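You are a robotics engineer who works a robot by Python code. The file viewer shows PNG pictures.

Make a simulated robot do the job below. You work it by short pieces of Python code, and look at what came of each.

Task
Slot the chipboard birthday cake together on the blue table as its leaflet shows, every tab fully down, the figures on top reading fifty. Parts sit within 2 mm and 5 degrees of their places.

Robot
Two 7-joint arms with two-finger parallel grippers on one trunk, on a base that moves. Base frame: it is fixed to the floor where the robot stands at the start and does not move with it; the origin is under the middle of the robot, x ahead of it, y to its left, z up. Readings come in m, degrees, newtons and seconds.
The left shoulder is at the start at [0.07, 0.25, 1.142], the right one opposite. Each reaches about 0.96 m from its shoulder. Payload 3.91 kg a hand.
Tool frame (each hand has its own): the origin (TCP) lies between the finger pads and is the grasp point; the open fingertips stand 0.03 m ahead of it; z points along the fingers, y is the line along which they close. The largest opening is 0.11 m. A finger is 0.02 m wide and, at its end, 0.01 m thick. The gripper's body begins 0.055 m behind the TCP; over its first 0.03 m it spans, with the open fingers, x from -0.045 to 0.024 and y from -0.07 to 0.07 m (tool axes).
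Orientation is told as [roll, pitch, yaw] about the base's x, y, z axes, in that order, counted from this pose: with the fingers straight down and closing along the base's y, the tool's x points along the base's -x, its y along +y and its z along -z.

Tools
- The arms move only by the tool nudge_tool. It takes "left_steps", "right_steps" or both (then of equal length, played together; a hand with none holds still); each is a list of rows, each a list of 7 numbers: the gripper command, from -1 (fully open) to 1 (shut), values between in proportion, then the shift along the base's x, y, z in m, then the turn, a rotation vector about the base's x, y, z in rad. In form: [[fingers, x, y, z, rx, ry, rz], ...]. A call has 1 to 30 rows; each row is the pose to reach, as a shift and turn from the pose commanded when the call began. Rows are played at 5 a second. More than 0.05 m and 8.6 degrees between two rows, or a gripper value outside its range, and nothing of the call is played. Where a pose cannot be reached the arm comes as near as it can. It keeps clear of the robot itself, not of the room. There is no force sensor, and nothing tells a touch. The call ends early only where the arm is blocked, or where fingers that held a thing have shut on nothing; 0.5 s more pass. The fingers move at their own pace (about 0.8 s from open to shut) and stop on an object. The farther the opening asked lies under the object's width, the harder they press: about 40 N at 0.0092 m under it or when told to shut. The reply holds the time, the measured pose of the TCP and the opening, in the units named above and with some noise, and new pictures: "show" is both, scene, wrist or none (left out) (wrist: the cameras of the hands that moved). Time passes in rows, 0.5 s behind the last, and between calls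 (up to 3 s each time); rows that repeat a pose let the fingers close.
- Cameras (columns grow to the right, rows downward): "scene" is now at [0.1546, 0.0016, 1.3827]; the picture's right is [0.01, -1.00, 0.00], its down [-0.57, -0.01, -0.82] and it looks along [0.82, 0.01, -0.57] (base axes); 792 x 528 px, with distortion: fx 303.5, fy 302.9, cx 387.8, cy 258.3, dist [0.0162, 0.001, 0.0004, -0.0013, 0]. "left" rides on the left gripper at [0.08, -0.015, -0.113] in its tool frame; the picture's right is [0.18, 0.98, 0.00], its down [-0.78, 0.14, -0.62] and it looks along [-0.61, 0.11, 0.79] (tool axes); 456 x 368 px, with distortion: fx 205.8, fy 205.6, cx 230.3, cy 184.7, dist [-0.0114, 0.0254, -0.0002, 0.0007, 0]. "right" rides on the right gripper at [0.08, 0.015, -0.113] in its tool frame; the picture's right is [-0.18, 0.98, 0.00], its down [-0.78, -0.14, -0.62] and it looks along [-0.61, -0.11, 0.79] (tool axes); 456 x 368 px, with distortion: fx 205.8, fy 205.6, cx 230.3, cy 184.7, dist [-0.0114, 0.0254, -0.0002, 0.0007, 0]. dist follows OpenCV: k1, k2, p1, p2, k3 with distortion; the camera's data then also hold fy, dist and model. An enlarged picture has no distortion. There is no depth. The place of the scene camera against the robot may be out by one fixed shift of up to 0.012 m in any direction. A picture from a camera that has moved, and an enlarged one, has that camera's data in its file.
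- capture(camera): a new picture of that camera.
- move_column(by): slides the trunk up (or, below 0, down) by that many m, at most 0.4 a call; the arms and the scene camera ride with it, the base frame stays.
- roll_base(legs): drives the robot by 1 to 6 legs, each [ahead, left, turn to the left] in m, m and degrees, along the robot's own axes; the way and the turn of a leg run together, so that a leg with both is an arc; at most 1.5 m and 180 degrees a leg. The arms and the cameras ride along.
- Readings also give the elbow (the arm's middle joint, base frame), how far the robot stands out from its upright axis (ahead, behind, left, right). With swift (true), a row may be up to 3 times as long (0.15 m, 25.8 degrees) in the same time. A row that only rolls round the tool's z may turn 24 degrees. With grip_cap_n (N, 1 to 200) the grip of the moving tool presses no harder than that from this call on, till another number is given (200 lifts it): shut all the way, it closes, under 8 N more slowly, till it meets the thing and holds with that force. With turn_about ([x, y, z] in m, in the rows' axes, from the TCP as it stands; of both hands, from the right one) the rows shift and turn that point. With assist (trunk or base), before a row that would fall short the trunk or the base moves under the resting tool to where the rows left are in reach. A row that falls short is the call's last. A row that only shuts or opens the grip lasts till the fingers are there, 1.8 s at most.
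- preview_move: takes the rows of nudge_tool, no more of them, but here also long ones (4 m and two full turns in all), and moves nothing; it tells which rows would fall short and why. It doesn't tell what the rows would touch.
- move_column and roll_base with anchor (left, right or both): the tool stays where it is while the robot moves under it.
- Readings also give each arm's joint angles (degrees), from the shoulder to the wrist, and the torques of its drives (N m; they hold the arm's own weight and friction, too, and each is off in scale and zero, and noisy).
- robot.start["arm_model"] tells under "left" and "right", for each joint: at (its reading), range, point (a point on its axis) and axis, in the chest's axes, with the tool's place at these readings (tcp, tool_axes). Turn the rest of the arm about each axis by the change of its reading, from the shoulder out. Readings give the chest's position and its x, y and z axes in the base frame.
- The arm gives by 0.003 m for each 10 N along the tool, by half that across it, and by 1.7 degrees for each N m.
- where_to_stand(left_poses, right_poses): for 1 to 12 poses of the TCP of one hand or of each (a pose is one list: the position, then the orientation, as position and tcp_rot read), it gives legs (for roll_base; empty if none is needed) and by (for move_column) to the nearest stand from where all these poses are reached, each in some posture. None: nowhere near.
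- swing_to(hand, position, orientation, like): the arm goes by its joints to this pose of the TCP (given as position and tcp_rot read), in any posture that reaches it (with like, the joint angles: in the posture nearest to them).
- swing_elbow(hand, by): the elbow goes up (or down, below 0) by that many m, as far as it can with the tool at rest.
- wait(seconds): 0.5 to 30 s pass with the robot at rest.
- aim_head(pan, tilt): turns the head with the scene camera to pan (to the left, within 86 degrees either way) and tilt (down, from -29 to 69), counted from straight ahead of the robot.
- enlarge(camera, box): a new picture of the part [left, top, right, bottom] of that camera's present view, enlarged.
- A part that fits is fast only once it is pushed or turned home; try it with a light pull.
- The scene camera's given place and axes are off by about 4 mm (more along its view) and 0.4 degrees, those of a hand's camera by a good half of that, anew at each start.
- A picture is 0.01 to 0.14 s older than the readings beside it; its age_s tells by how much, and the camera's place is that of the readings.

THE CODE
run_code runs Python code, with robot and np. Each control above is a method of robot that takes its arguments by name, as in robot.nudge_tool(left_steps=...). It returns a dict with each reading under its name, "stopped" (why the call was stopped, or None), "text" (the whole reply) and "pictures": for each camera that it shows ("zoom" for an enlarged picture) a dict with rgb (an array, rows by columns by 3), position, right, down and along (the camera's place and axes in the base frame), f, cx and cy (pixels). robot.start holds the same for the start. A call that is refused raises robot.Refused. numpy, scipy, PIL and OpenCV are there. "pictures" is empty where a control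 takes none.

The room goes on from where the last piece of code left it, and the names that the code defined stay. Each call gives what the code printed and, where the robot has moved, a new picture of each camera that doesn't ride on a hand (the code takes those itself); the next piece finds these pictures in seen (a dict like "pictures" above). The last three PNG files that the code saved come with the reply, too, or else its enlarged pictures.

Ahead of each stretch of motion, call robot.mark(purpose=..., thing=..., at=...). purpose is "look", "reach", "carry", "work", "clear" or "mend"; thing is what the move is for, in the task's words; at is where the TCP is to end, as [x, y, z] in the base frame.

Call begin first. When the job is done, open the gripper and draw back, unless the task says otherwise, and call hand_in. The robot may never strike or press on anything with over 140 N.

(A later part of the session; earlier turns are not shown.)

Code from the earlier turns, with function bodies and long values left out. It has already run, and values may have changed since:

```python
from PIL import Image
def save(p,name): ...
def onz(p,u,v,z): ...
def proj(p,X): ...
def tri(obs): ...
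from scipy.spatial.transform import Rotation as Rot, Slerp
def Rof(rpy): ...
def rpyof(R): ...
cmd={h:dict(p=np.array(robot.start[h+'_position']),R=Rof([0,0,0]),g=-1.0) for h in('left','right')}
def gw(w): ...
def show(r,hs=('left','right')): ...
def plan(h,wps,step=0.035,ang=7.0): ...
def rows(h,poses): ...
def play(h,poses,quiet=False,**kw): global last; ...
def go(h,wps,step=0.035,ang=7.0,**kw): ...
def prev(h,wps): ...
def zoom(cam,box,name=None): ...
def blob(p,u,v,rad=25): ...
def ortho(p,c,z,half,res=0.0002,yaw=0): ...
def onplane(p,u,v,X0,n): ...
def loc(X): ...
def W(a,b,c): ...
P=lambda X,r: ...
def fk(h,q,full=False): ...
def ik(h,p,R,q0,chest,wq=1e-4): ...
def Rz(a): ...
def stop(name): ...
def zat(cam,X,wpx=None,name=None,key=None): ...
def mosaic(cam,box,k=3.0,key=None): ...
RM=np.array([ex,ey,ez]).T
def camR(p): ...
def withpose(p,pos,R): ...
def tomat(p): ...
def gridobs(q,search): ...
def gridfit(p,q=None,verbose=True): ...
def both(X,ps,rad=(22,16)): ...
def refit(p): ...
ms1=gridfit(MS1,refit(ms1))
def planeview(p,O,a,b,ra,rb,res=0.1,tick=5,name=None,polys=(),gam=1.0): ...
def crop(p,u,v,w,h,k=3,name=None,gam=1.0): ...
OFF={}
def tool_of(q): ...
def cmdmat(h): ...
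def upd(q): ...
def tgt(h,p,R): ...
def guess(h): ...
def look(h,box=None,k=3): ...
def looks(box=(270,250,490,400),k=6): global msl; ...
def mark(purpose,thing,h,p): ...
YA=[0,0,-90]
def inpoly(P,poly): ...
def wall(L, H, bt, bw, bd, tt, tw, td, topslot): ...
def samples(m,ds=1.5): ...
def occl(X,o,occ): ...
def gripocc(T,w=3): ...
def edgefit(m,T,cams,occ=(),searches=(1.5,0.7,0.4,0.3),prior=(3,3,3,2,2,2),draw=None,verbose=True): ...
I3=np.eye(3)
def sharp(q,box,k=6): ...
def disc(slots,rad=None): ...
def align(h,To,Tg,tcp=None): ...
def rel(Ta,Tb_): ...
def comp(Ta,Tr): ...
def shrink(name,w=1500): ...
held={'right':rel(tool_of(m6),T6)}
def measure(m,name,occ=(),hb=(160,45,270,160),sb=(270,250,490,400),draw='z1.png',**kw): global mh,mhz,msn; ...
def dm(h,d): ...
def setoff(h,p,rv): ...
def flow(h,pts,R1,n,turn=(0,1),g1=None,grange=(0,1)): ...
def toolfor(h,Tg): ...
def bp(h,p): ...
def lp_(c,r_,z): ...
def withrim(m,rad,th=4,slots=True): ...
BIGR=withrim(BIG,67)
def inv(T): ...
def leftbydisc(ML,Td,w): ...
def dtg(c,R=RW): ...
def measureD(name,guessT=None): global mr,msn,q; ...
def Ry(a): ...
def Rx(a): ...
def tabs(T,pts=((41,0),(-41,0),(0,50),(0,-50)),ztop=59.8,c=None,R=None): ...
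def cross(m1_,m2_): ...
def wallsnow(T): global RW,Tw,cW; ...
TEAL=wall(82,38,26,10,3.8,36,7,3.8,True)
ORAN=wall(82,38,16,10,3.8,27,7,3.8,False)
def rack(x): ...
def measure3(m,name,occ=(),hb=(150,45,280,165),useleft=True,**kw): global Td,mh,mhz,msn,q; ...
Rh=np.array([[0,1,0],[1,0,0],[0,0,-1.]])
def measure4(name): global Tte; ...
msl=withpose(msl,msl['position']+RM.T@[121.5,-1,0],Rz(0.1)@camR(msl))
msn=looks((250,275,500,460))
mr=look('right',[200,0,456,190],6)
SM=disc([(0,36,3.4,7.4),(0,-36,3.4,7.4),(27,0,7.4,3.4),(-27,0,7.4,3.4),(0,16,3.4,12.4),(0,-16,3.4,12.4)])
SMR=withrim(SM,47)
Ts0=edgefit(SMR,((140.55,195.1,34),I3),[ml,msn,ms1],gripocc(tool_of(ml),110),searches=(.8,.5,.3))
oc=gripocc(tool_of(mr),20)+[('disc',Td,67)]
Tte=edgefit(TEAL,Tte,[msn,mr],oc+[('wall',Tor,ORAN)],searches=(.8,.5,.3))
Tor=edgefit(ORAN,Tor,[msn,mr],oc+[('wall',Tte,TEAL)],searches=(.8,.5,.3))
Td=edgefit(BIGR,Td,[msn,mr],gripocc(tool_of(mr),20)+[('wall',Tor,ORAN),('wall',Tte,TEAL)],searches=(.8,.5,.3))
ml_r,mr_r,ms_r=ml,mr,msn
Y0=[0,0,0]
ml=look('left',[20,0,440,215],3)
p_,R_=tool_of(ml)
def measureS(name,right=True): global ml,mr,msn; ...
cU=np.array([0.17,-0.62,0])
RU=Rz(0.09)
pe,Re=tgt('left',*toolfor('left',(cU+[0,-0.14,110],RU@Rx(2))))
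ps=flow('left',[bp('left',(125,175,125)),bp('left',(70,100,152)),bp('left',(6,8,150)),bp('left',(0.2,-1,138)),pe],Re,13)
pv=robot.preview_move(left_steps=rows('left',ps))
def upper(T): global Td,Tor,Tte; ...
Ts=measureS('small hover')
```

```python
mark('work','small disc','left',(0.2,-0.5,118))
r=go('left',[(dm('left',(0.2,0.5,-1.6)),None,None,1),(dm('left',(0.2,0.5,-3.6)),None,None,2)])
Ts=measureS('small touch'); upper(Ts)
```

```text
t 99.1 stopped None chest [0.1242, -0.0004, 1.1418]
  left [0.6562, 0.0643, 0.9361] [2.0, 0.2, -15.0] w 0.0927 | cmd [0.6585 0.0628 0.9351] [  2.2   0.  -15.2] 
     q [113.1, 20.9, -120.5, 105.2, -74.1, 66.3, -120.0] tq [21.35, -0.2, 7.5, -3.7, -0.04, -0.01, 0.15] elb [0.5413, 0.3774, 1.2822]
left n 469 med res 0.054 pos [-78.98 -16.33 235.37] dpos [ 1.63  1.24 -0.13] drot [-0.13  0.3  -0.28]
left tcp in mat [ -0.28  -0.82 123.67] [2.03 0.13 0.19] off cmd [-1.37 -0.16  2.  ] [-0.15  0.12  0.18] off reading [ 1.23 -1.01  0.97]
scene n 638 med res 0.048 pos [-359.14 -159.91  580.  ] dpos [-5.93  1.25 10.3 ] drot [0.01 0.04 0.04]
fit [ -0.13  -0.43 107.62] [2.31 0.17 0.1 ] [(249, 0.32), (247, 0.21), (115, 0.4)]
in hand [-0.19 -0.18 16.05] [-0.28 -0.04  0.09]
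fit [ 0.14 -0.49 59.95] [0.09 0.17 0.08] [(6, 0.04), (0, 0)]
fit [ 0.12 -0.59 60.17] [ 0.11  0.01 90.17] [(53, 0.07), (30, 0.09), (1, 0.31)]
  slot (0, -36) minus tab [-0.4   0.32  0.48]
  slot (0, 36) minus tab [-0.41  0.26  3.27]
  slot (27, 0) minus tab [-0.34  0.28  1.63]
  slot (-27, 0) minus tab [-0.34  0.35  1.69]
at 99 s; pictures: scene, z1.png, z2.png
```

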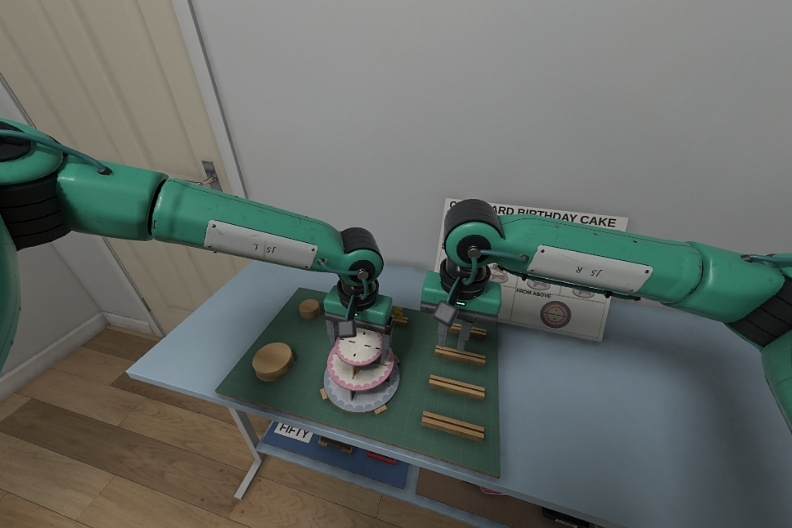

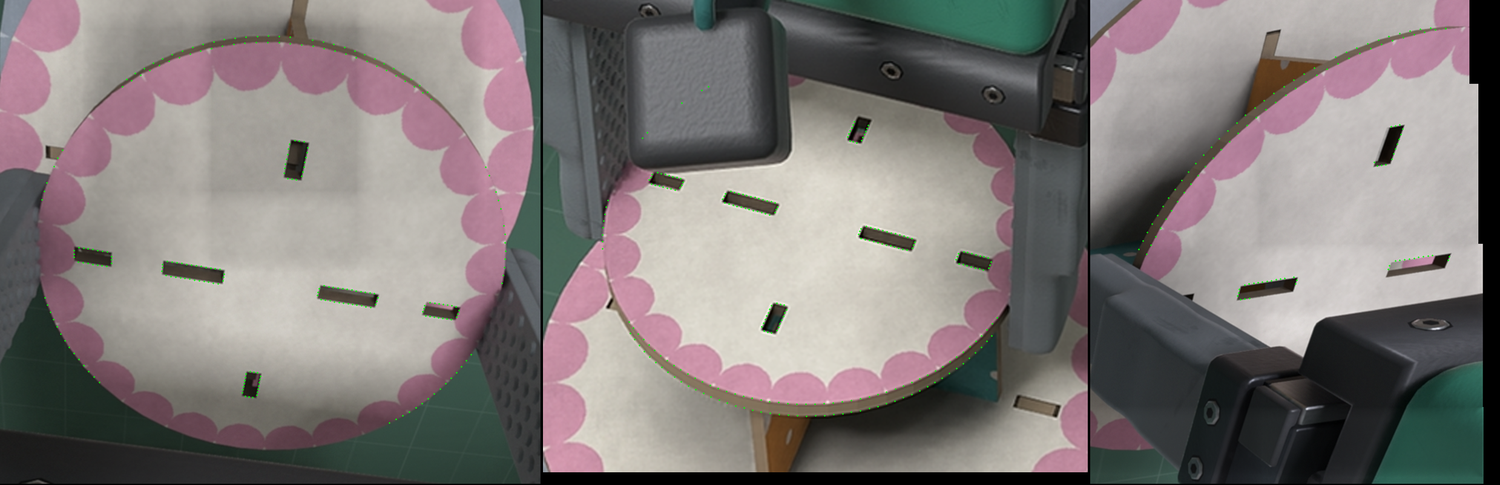

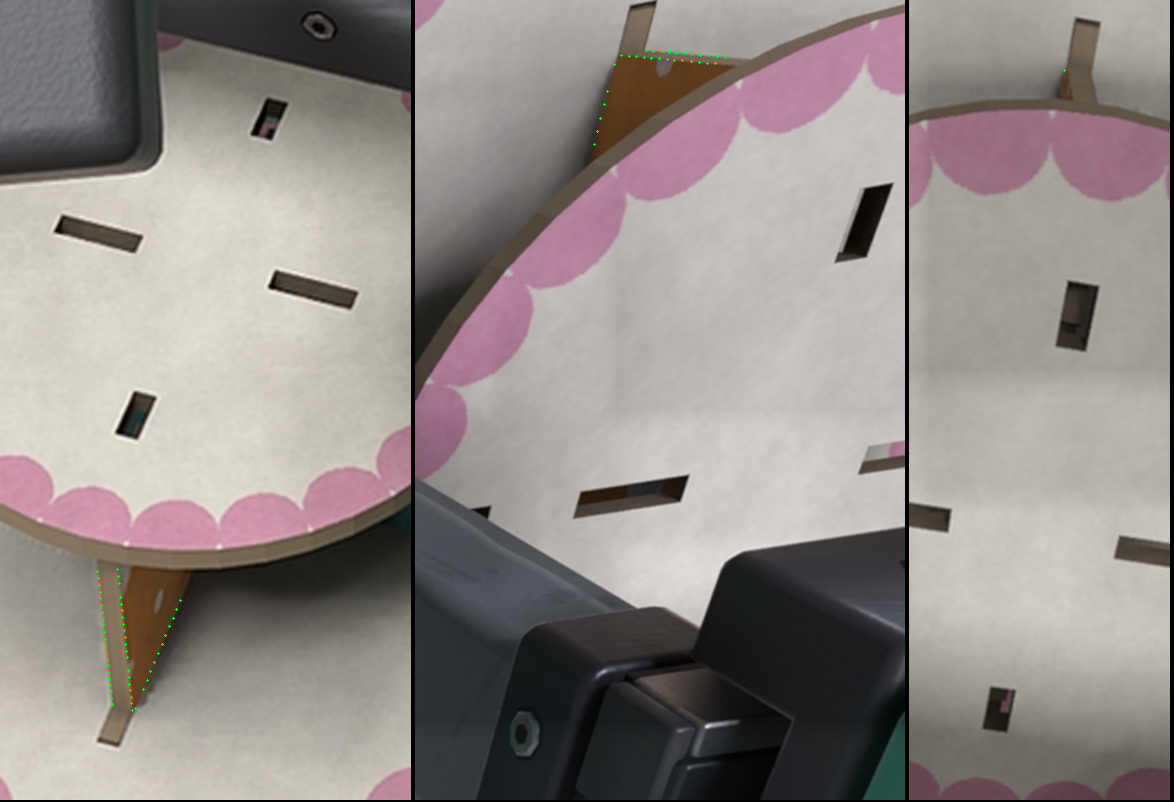

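```python
r=go('left',[(dm('left',(0.45,-0.2,-0.6)),None,None,1),(dm('left',(0.55,-0.25,-2.6)),None,None,2)])
Ts=measureS('small touch2'); upper(Ts)
```

```text
t 100.0 stopped None chest [0.1241, -0.0004, 1.1419]
  left [0.6567, 0.0634, 0.9341] [2.0, 0.1, -15.0] w 0.0927 | cmd [0.6589 0.0624 0.9325] [  2.2   0.  -15.2] 
     q [112.9, 20.7, -120.6, 105.0, -74.3, 66.2, -120.0] tq [20.99, -0.72, 6.99, -3.35, -0.02, 0.02, 0.04] elb [0.5433, 0.377, 1.2794]
left n 463 med res 0.057 pos [-77.96 -16.66 232.73] dpos [ 2.29  1.11 -0.87] drot [-0.06  0.29 -0.16]
left tcp in mat [  0.74  -1.1  121.03] [2.03 0.12 0.22] off cmd [-0.9  -0.19  1.96] [-0.15  0.12  0.21] off reading [ 1.53 -0.56  0.33]
scene n 638 med res 0.047 pos [-359.15 -159.97  580.  ] dpos [-5.84  1.22 10.3 ] drot [0.01 0.05 0.04]
fit [  0.88  -0.72 104.98] [2.33 0.15 0.11] [(251, 0.29), (248, 0.2), (125, 0.4)]
in hand [-0.18 -0.18 16.05] [-0.3  -0.02  0.11]
fit [ 0.01 -0.49 59.95] [0.09 0.17 0.08] [(6, 0.07), (0, 0)]
fit [ 0.14 -0.5  60.16] [ 0.1   0.02 90.16] [(53, 0.11), (30, 0.13), (1, 0.28)]
  slot (0, -36) minus tab [ 0.75  0.03 -2.18]
  slot (0, 36) minus tab [ 0.73 -0.03  0.65]
  slot (27, 0) minus tab [ 0.65 -0.09 -1.  ]
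  slot (-27, 0) minus tab [ 0.65 -0.04 -0.95]
at 100 s; pictures: scene, z1.png, z2.png
```

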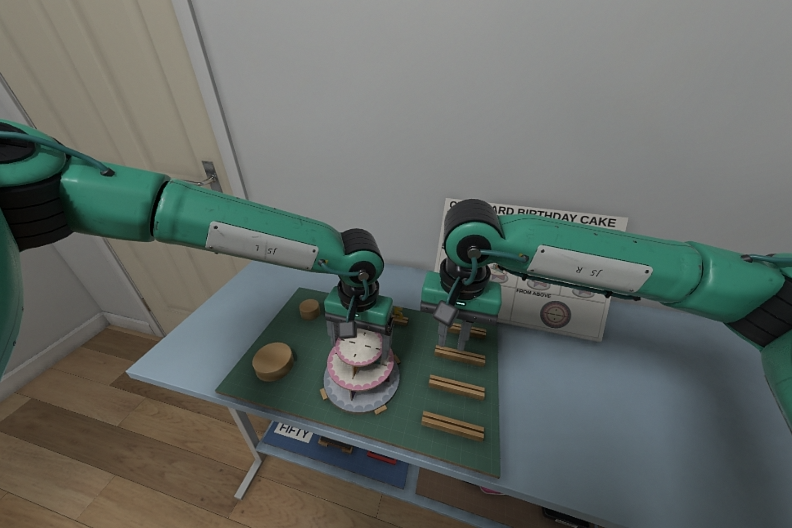

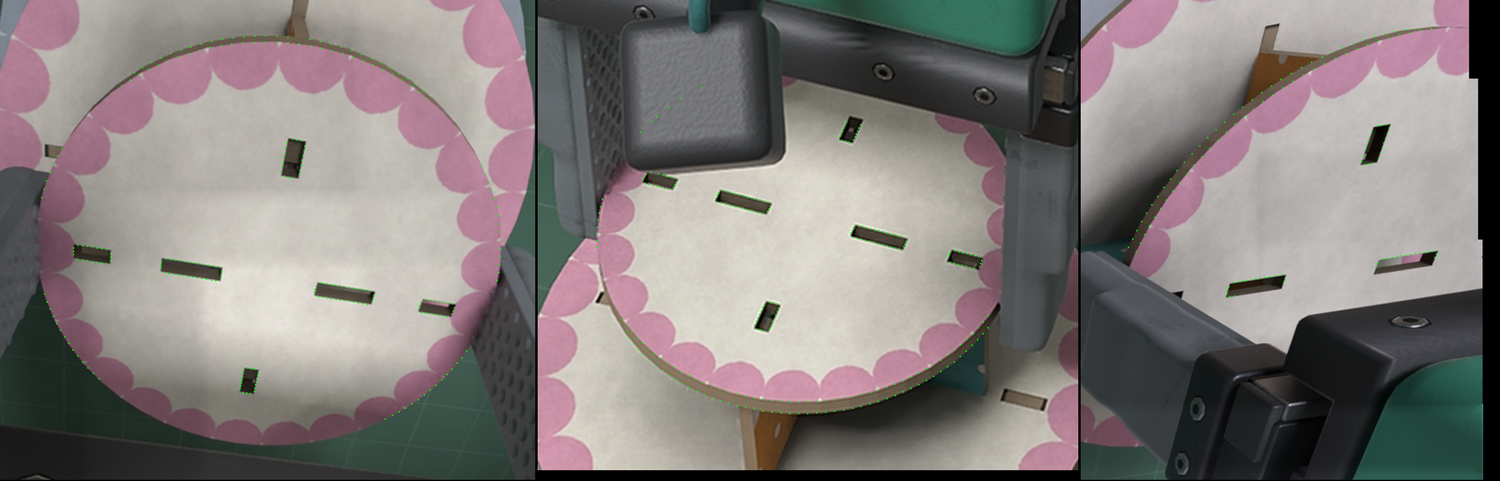

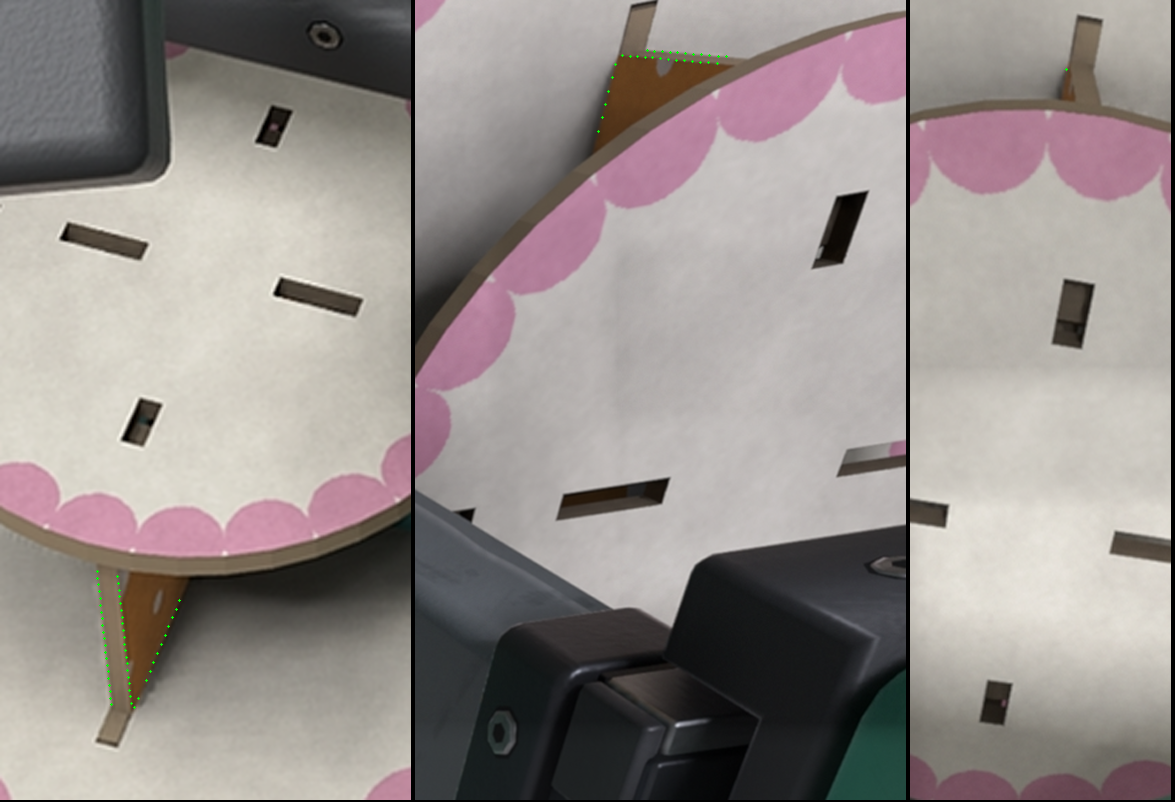

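```python
a=align('left',Ts,((0.2,-0.68,104.6),RU@Rx(2.2))); b=align('left',Ts,((0.2,-0.55,102.4),RU@Rx(0.3)))
r=go('left',[(*a,None,2),(*b,None,3)])
Ts=measureS('small level'); upper(Ts)
```

```text
t 101.4 stopped None chest [0.124, -0.0001, 1.1419]
  left [0.6565, 0.0658, 0.9313] [-0.2, -0.3, -15.0] w 0.0927 | cmd [0.6584 0.0633 0.9299] [  0.1  -0.2 -15.2] 
     q [112.2, 22.2, -120.2, 105.7, -74.7, 64.5, -120.4] tq [20.1, -0.61, 7.18, -3.21, 0.01, 0.06, 0.03] elb [0.544, 0.3854, 1.274]
left n 469 med res 0.051 pos [-80.33 -11.45 229.47] dpos [1.43 1.14 0.17] drot [ 0.11  0.24 -0.21]
left tcp in mat [ -0.67  -0.13 117.94] [-0.14 -0.36  0.21] off cmd [-1.58  0.04  1.45] [-0.28 -0.21  0.22] off reading [ 0.94 -1.86  0.04]
scene n 633 med res 0.047 pos [-359.54 -160.03  580.08] dpos [-5.97  0.91 10.28] drot [0.03 0.04 0.04]
fit [ -0.36  -0.34 101.86] [ 0.16 -0.11  0.08] [(250, 0.27), (237, 0.18), (122, 0.32)]
in hand [-0.2  -0.16 16.08] [-0.3  -0.25  0.13]
fit [-0.12 -0.49 59.95] [0.09 0.16 0.09] [(9, 0.2), (0, 0)]
fit [-0.28 -0.3  60.16] [ 0.1   0.02 90.25] [(59, 0.17), (25, 0.15), (10, 0.74)]
  slot (0, -36) minus tab [-0.36  0.23 -3.93]
  slot (0, 36) minus tab [-0.35  0.23 -3.84]
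  slot (27, 0) minus tab [-0.15 -0.12 -3.99]
  slot (-27, 0) minus tab [-0.15  0.03 -4.19]
at 101 s; pictures: scene, z1.png, z2.png
```

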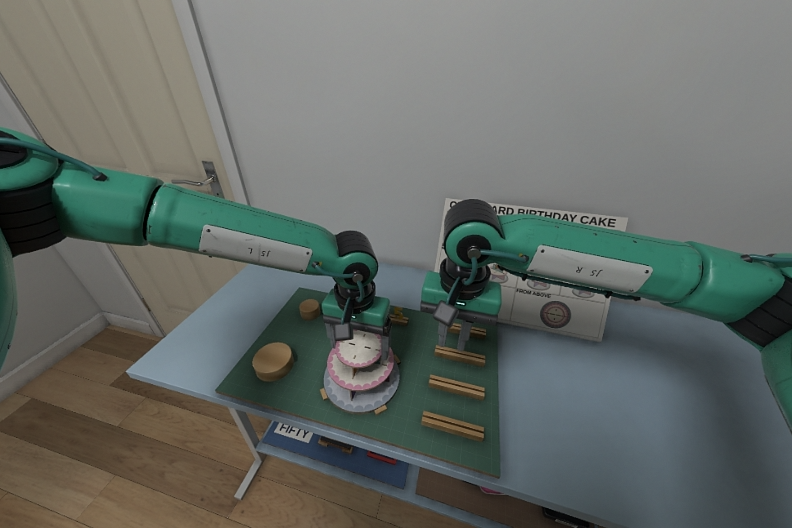

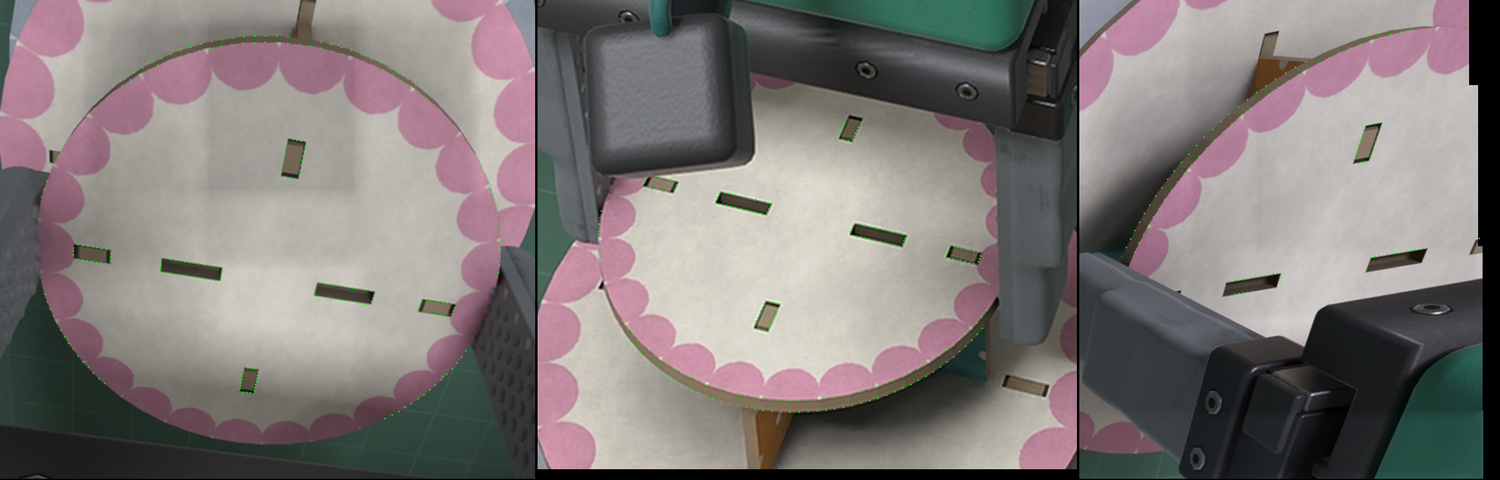

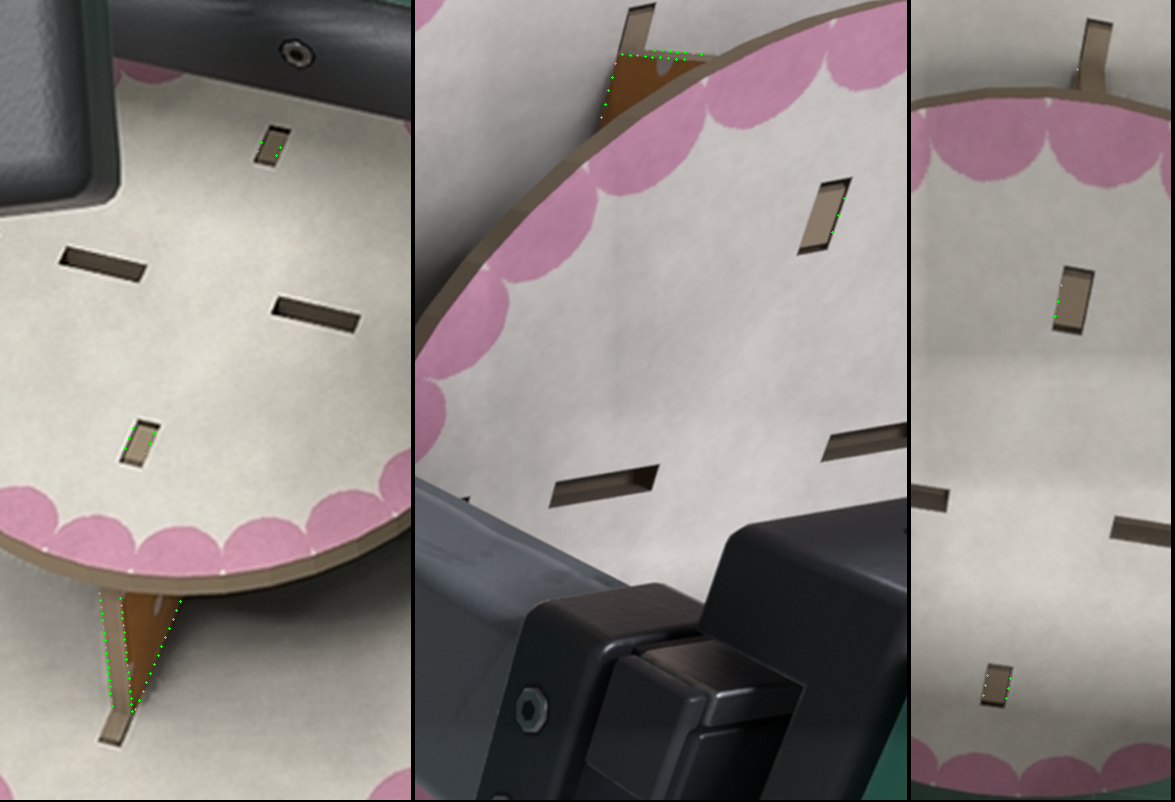

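```python
r=go('left',[(dm('left',(0.3,0,-2.5)),None,None,2),(dm('left',(0.3,0,1.0)),None,None,2)],quiet=True)
mark('clear','small disc','left',(-35,222,232))
r=go('left',[(None,None,-1.0,1),(dm('left',(0,0,10)),None,None,1),(dm('left',(0,0,36)),None,None,1)],quiet=True); print(r['left_gripper_width'])
r=play('left',flow('left',[bp('left',(-4,30,190)),bp('left',(-35,222,232))],cmd['left']['R'],8,g1=gw(0.03),grange=(0.2,1)))
stop('left parked'); msn=looks((270,275,470,440)); ml=look('left',[0,0,260,215],6); mr=look('right',[200,0,456,215],6)
Ts=edgefit(SMR,Ts,[ml,mr,msn],searches=(0.8,0.5,0.3,0.2))
Td=edgefit(BIGR,Td,[ml,mr,msn],[('disc',Ts,48),('wall',Tor,ORAN),('wall',Tte,TEAL)],searches=(0.8,0.5,0.3,0.2))
a=planeview(ms_r,(174.1,0,0),(0,1,0),(0,0,1),(55,-55),(56,4),res=0.08); b=planeview(ms1,(174.1,0,0),(0,1,0),(0,0,1),(55,-55),(56,4),res=0.08)
Image.fromarray(np.vstack([a,b])).save('z1.png')
a=planeview(ml_r,(174.1,0,0),(0,1,0),(0,0,1),(55,-55),(56,4),res=0.08); b=planeview(mr,(174.1,0,0),(0,1,0),(0,0,1),(55,-55),(56,4),res=0.08)
Image.fromarray(np.vstack([a,b])).save('z2.png'); save(ml,'z3.png'); shrink('z3.png',1000)
```

```text
0.1099
t 105.7 stopped None chest [0.124, 0.0011, 1.1405]
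  left [0.6825, 0.2908, 1.045] [-0.4, -0.3, -15.2] w 0.0563 | cmd [0.6835 0.2867 1.044 ] [  0.1  -0.2 -15.2] 
     q [124.5, 50.5, -121.2, 105.3, -70.3, 81.0, -147.8] tq [17.83, -7.0, 8.71, -3.79, 0.06, 0.15, 0.18] elb [0.4149, 0.5501, 1.2852]
scene n 800 med res 0.055 pos [-359.72 -159.38  580.16] dpos [-5.82  0.72 10.46] drot [0.04 0.05 0.07]
left n 656 med res 0.052 pos [-112.45  212.66  343.96] dpos [ 2.5   3.18 -0.04] drot [-0.05  0.29 -0.2 ]
left tcp in mat [-33.11 223.66 232.17] [-0.09 -0.16 -0.08] off cmd [0.31 1.7  1.62] [-0.24 -0.01 -0.08] off reading [ 2.4  -2.01  0.57]
right n 492 med res 0.044 pos [ -79.29 -155.45  303.13] dpos [ 2.01 -3.09 -0.67] drot [0.1  0.06 0.13]
right tcp in mat [  -0.48 -169.5   190.09] [-0.09  0.04  0.39] off cmd [-2.28 -2.28  0.21] [-0.17  0.2   0.4 ] off reading [ 1.   -1.   -0.41]
fit [  0.41  -0.36 101.74] [-0.04 -0.05  0.09] [(280, 0.22), (287, 0.28), (325, 0.37)]
fit [ 0.1  -0.22 59.73] [-0.16  0.05  0.05] [(189, 0.13), (169, 0.22), (181, 0.16)]
at 106 s; pictures: scene, z1.png, z2.png, z3.png
```

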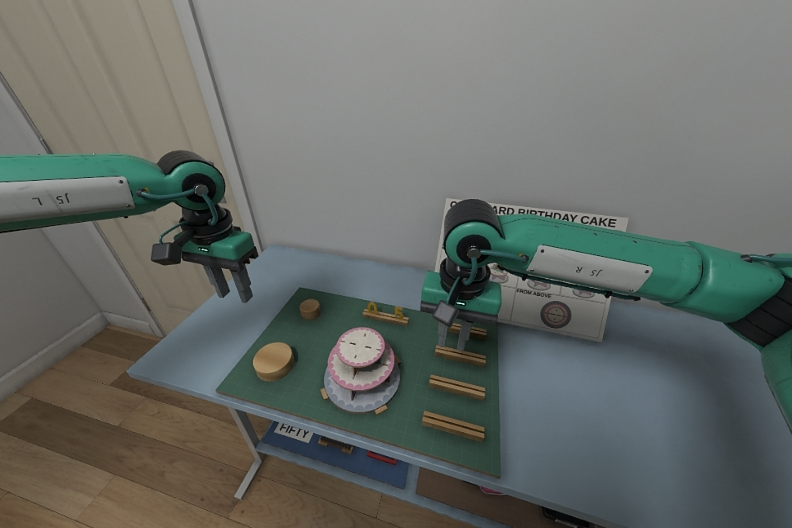

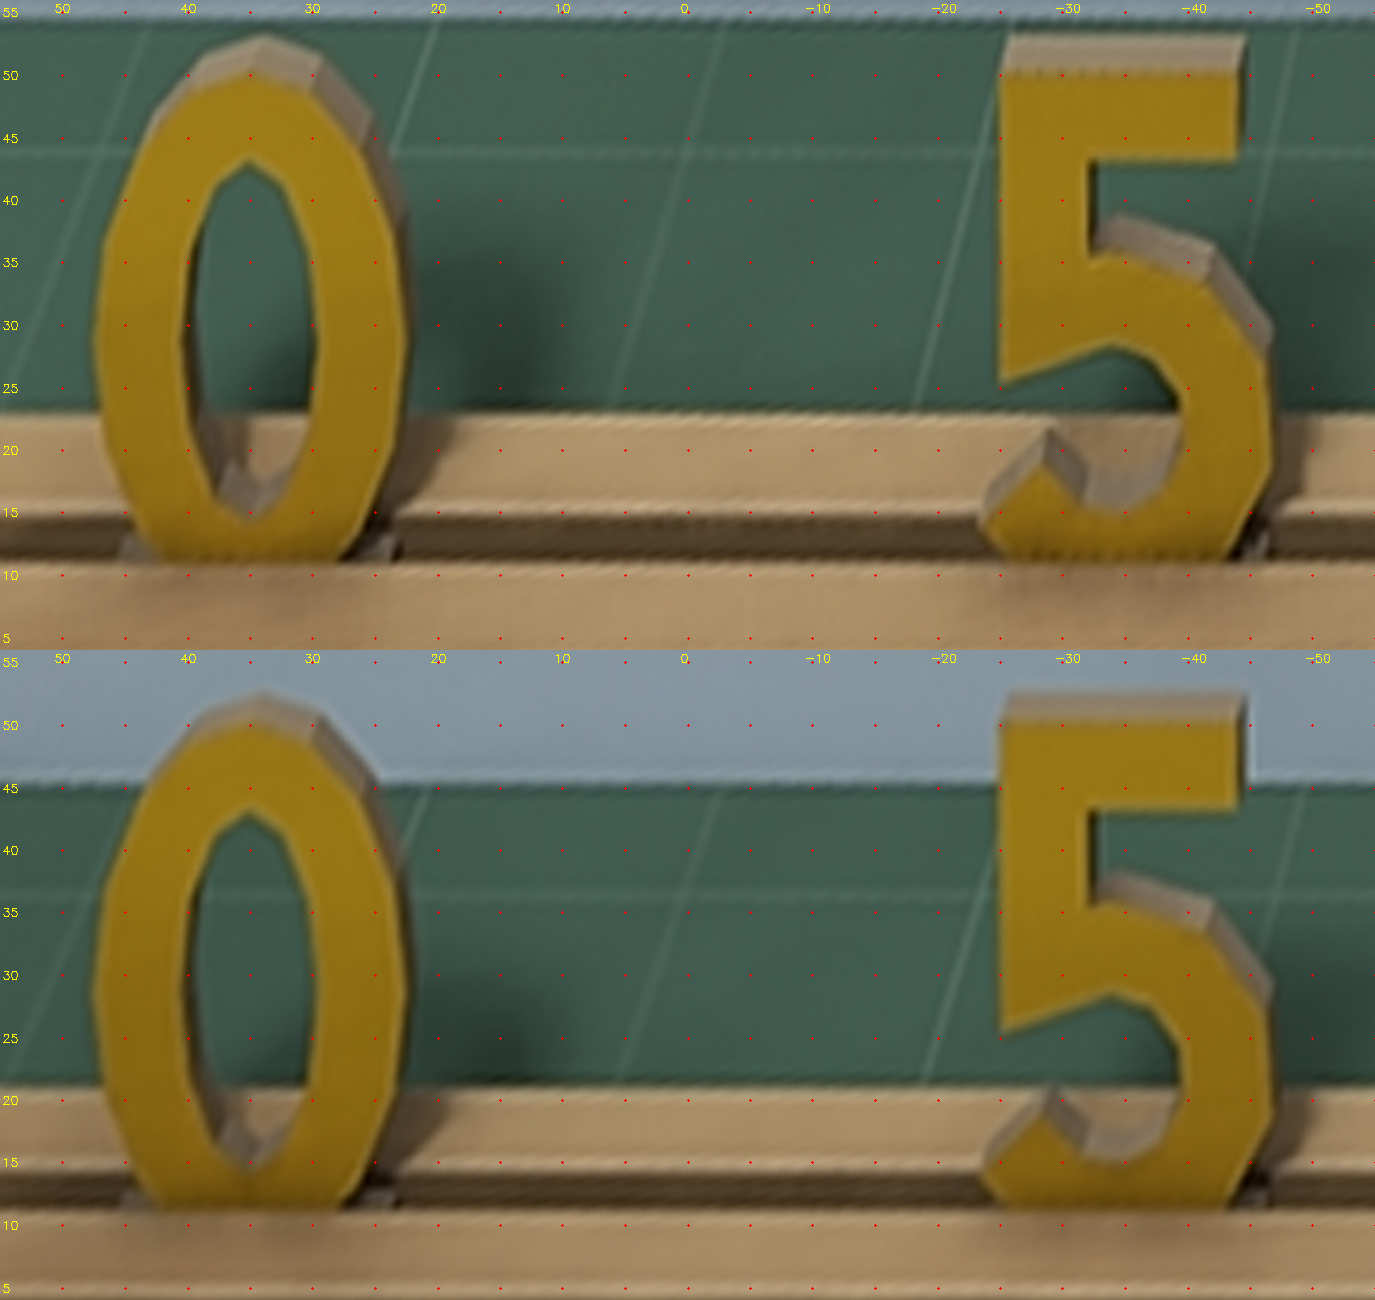

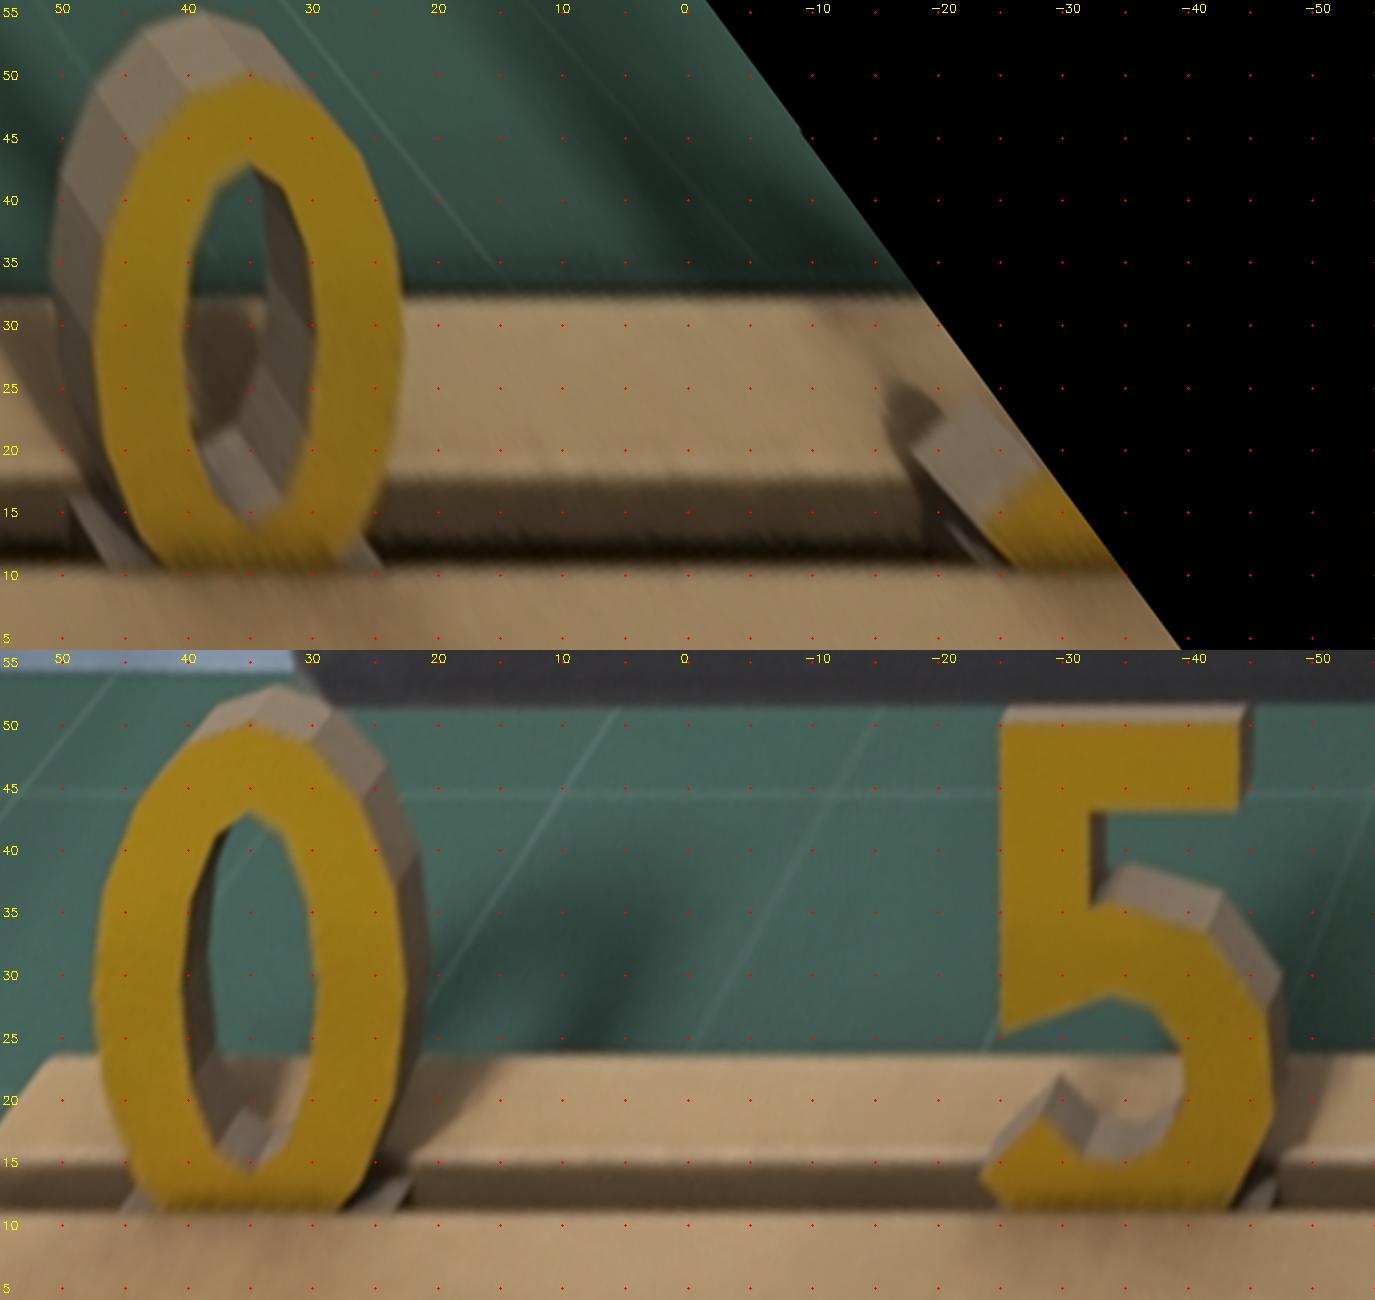

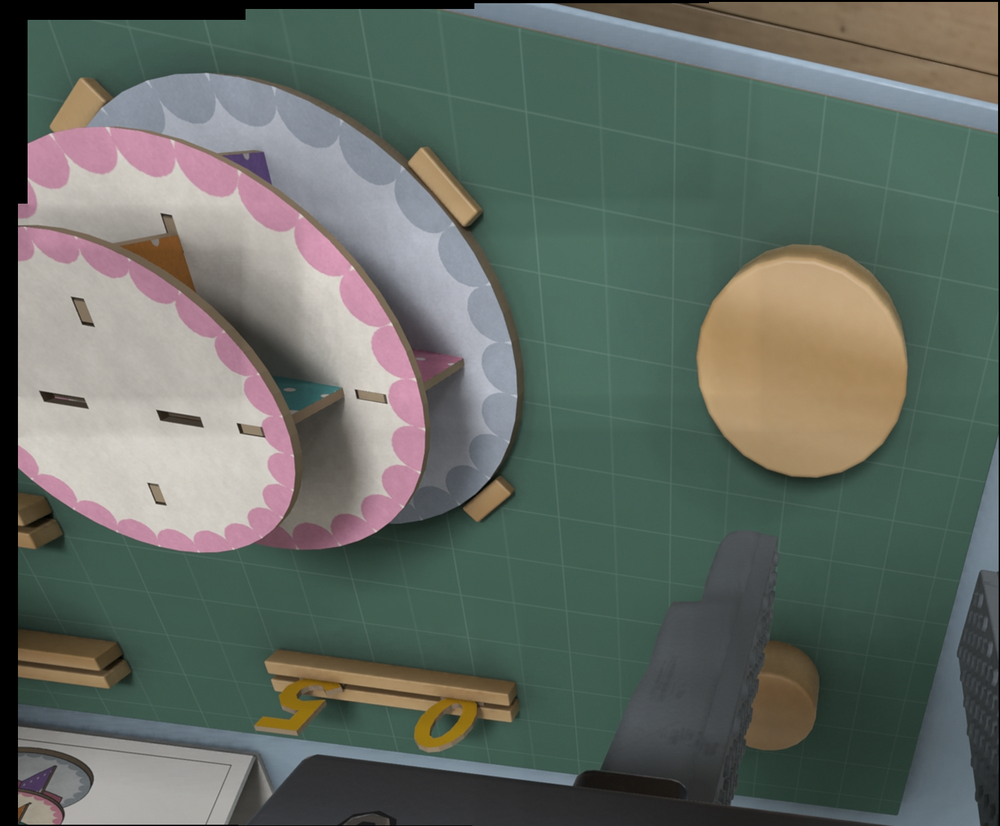

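```python
foot=[(-11,6),(-11,0),(-6,0),(-6,-2.6),(-5.2,-3.8),(5.2,-3.8),(6,-2.6),(6,0),(11,0),(11,6)]
an=np.radians(np.arange(-45,226,22.5))
outer=foot+[(6.2,6)]+[(12.5*np.cos(a),24.7+21.5*np.sin(a)) for a in an]+[(-6.2,6)]
inner=[(5.5*np.cos(a),24.7+14.5*np.sin(a)) for a in np.radians(np.arange(360,0,-22.5))]
ZERO=dict(S=np.vstack([samples(dict(poly=np.array(outer),t=3.),0.8),samples(dict(poly=np.array(inner),t=3.),1.2)]),poly=np.array(outer+[outer[0]]+inner+[inner[0]]),t=3.)
f5=[(-26.8,9.8),(-23.4,13.6),(-28.4,18.4),(-31.3,15.3),(-35,14.8),(-38,16.8),(-39.6,20.5),(-39.4,24),(-37.2,27.4),(-33.8,28.4),(-25,25.2),(-25,50.1),(-44,50.1),(-44,43.1),(-32,43.1),(-32,35.1),(-33.6,35.9),(-41.5,33.4),(-46.2,26.8),(-46.6,18.3),(-42.8,10.8),(-41,9.8)]
P5=np.array(foot+[(y+35,z-3.8) for y,z in f5]); FIVE=dict(poly=P5,t=3.); FIVE['S']=samples(FIVE,0.8)
rk=[('box',(np.array([175.6,0,0]),I3),((-9,-61,-1),(9,61,12.5)))]
T00=edgefit(ZERO,((175.6,35.05,3.8),I3),[ms_r,ml_r,mr,ml],rk,searches=(.6,.4,.3)); T50=edgefit(FIVE,((175.6,-35,3.8),I3),[ms_r,mr,ml],rk,searches=(.6,.4,.3))
setoff('right',(-1.2,-2.2,0.3),(-0.05,0.2,0.2))
mark('reach','figure 0','right',(175.3,35,52))
pe,Re=tgt('right',(175.3,35,52.5),YA)
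ps=flow('right',[bp('right',(110,-90,178)),bp('right',(170,22,135)),bp('right',(175.3,35,95)),pe],Re,18,turn=(0,0.65),g1=gw(0.016),grange=(0.7,0.95))
pv=robot.preview_move(right_steps=rows('right',ps)); print(pv['text']); assert 'every row' in pv['text']
r=play('right',ps)
stop('at zero'); mh=look('right'); save(mh,'z1.png'); held['right']=rel(tool_of(mh),T00); print(held['right'][0])
```

```text
fit [175.61  35.15   4.03] [ 0.12 -0.05  0.03] [(117, 0.12), (207, 0.28), (193, 0.22), (173, 0.23)]
fit [175.61 -35.12   3.9 ] [-0.17 -0.03 -0.39] [(188, 0.08), (232, 0.22), (253, 0.16)]
every row is in reach
t 110.5 stopped None chest [0.1242, 0.0024, 1.1428]
  right [0.8361, 0.0534, 0.8657] [0.0, 0.1, -105.2] w 0.0172 | cmd [0.8377 0.0533 0.8656] [   0.2    0.1 -105.4] 
     q [82.0, -0.6, -88.5, 50.7, -97.3, 85.8, -23.3] tq [28.9, -1.17, 6.87, 0.63, -0.36, 0.14, -0.06] elb [0.5869, -0.228, 1.0854]
right n 202 med res 0.025 pos [189.63 114.25 164.83] dpos [ 0.07 -2.32 -0.87] drot [ 0.04 -0.11  0.2 ]
right tcp in mat [175.2   35.72  51.64] [ -0.11   0.16 -89.87] off cmd [-1.3  -1.48 -0.56] [0.11 0.31 0.33] off reading [ 0.24 -1.13 -0.66]
[-0.7     0.4996 47.6023]
at 110 s; pictures: scene, z1.png
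```

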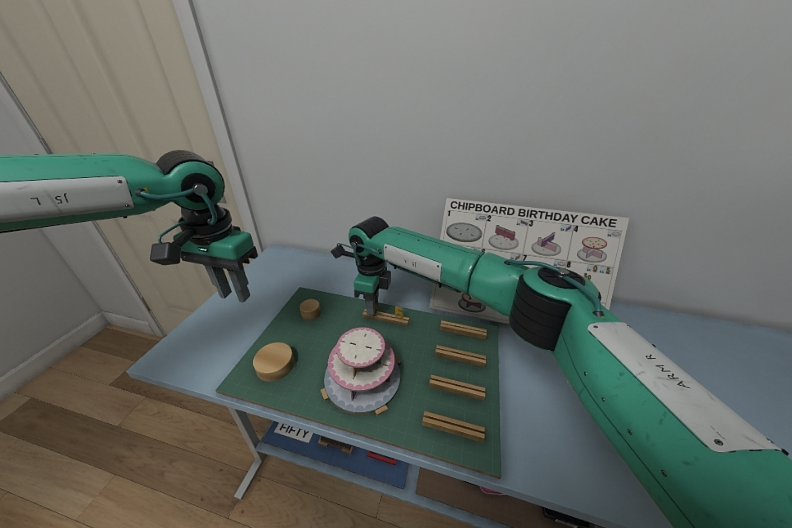

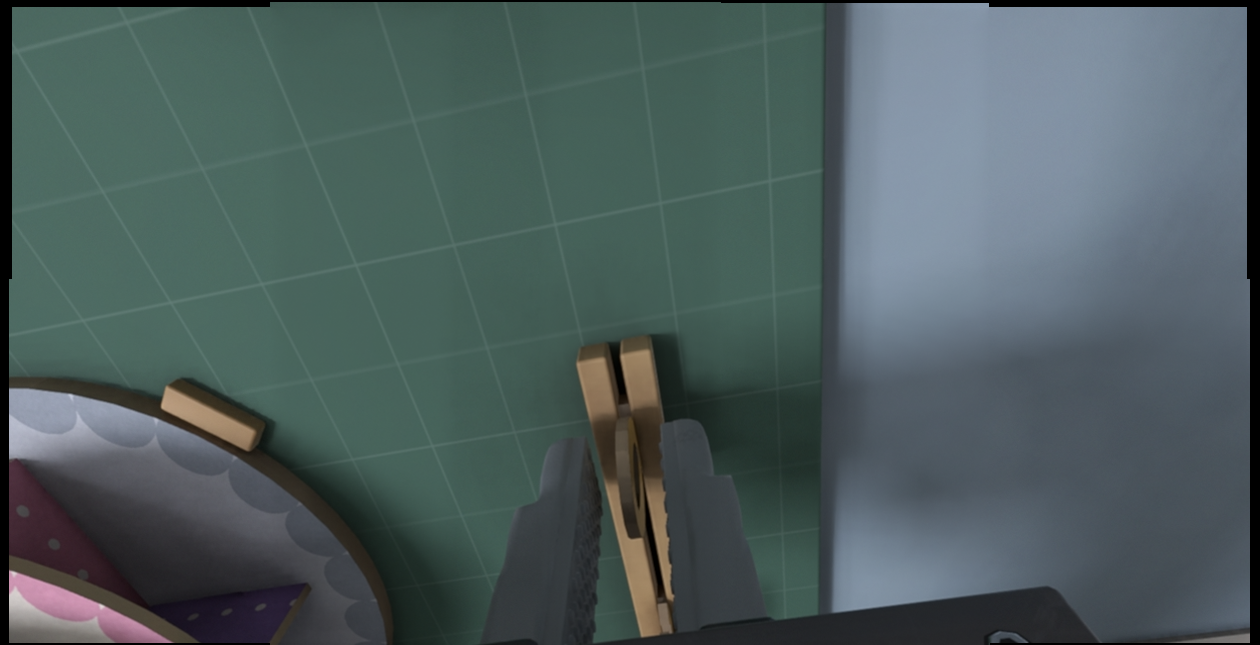

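```python
r=go('right',[(None,None,1.0,1),(None,None,1.0,2)],quiet=True); print(r['right_gripper_width'])
held['right']=(held['right'][0]*[1,0,1]+[0,0.3,-0.2],Rh@Ry(-0.15))
mark('carry','figure 0','right',(0,-16,150))
r=go('right',[(dm('right',(0,0,4)),None,None,2),(dm('right',(0,0,24)),None,None,3)])
def measureF(m,name,occ=(),ondisc=None):
    global mh,mhz,msn,ml,Ts
    stop(name); mh=look('right'); mhz=sharp(mh,[140,60,280,185]); msn=looks((290,260,480,430)); ml=gridfit(mosaic('left',[0,0,260,215],6),ml,verbose=False)
    go_=gripocc(tool_of(mh))+[('box',tool_of(mh),((40,-8,-160),(115,38,-95)))]+list(occ)
    T=edgefit(m,comp(tool_of(mh),held['right']),[mhz,msn,ml],go_+[('disc',Ts,47)],draw='z1.png',searches=(.8,.5,.3,.3),prior=(1,2,2,.5,.1,.1)); shrink('z1.png')
    held['right']=rel(tool_of(mh),T); print('in hand',held['right'][0].round(2))
    if ondisc:
        Ts=edgefit(SMR,Ts,[mhz,msn,ml],go_+[('wall',T,m)],searches=(.8,.5,.3,.3),prior=(3,3,.3,.1,.1,1))
        rr=rel(Ts,T); print(' on disc',(rr[0]-[0,ondisc,0]).round(2),Rot.from_matrix(rr[1]).as_euler('xyz',degrees=True).round(2))
    return T
Tz=measureF(ZERO,'zero lifted')
planeview(msn,Tz[0]-1.5*Tz[1][:,0],Tz[1][:,1],Tz[1][:,2],(20,-20),(25,-10),res=0.05,name='z2.png');
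```

```text
0.0026
t 113.1 stopped None chest [0.1241, 0.0023, 1.1428]
  right [0.8348, 0.0529, 0.8882] [-0.1, 0.1, -105.2] w 0.0026 | cmd [0.8377 0.0533 0.8896] [   0.2    0.1 -105.4] 
     q [83.7, -0.2, -87.8, 51.9, -96.3, 87.6, -22.7] tq [29.17, -0.91, 7.29, 0.46, -0.22, 0.11, -0.07] elb [0.5867, -0.2278, 1.1002]
right n 251 med res 0.034 pos [188.26 114.49 188.09] dpos [-0.93 -2.7  -0.91] drot [-0.1  -0.27  0.12]
right tcp in mat [173.78  35.67  75.12] [ -0.16   0.01 -89.83] off cmd [-2.72 -1.53 -1.08] [-0.04  0.36  0.37] off reading [-0.05 -0.35  0.32]
scene n 761 med res 0.051 pos [-359.73 -157.32  579.83] dpos [-6.3   1.52 10.23] drot [-0.    0.02  0.03]
fit [174.09  35.3   27.36] [-0.03  0.01  0.16] [(0, 0), (40, 0.09), (68, 0.2)]
in hand [-0.38  0.44 47.76]
at 113 s; pictures: scene, z1.png, z2.png
```

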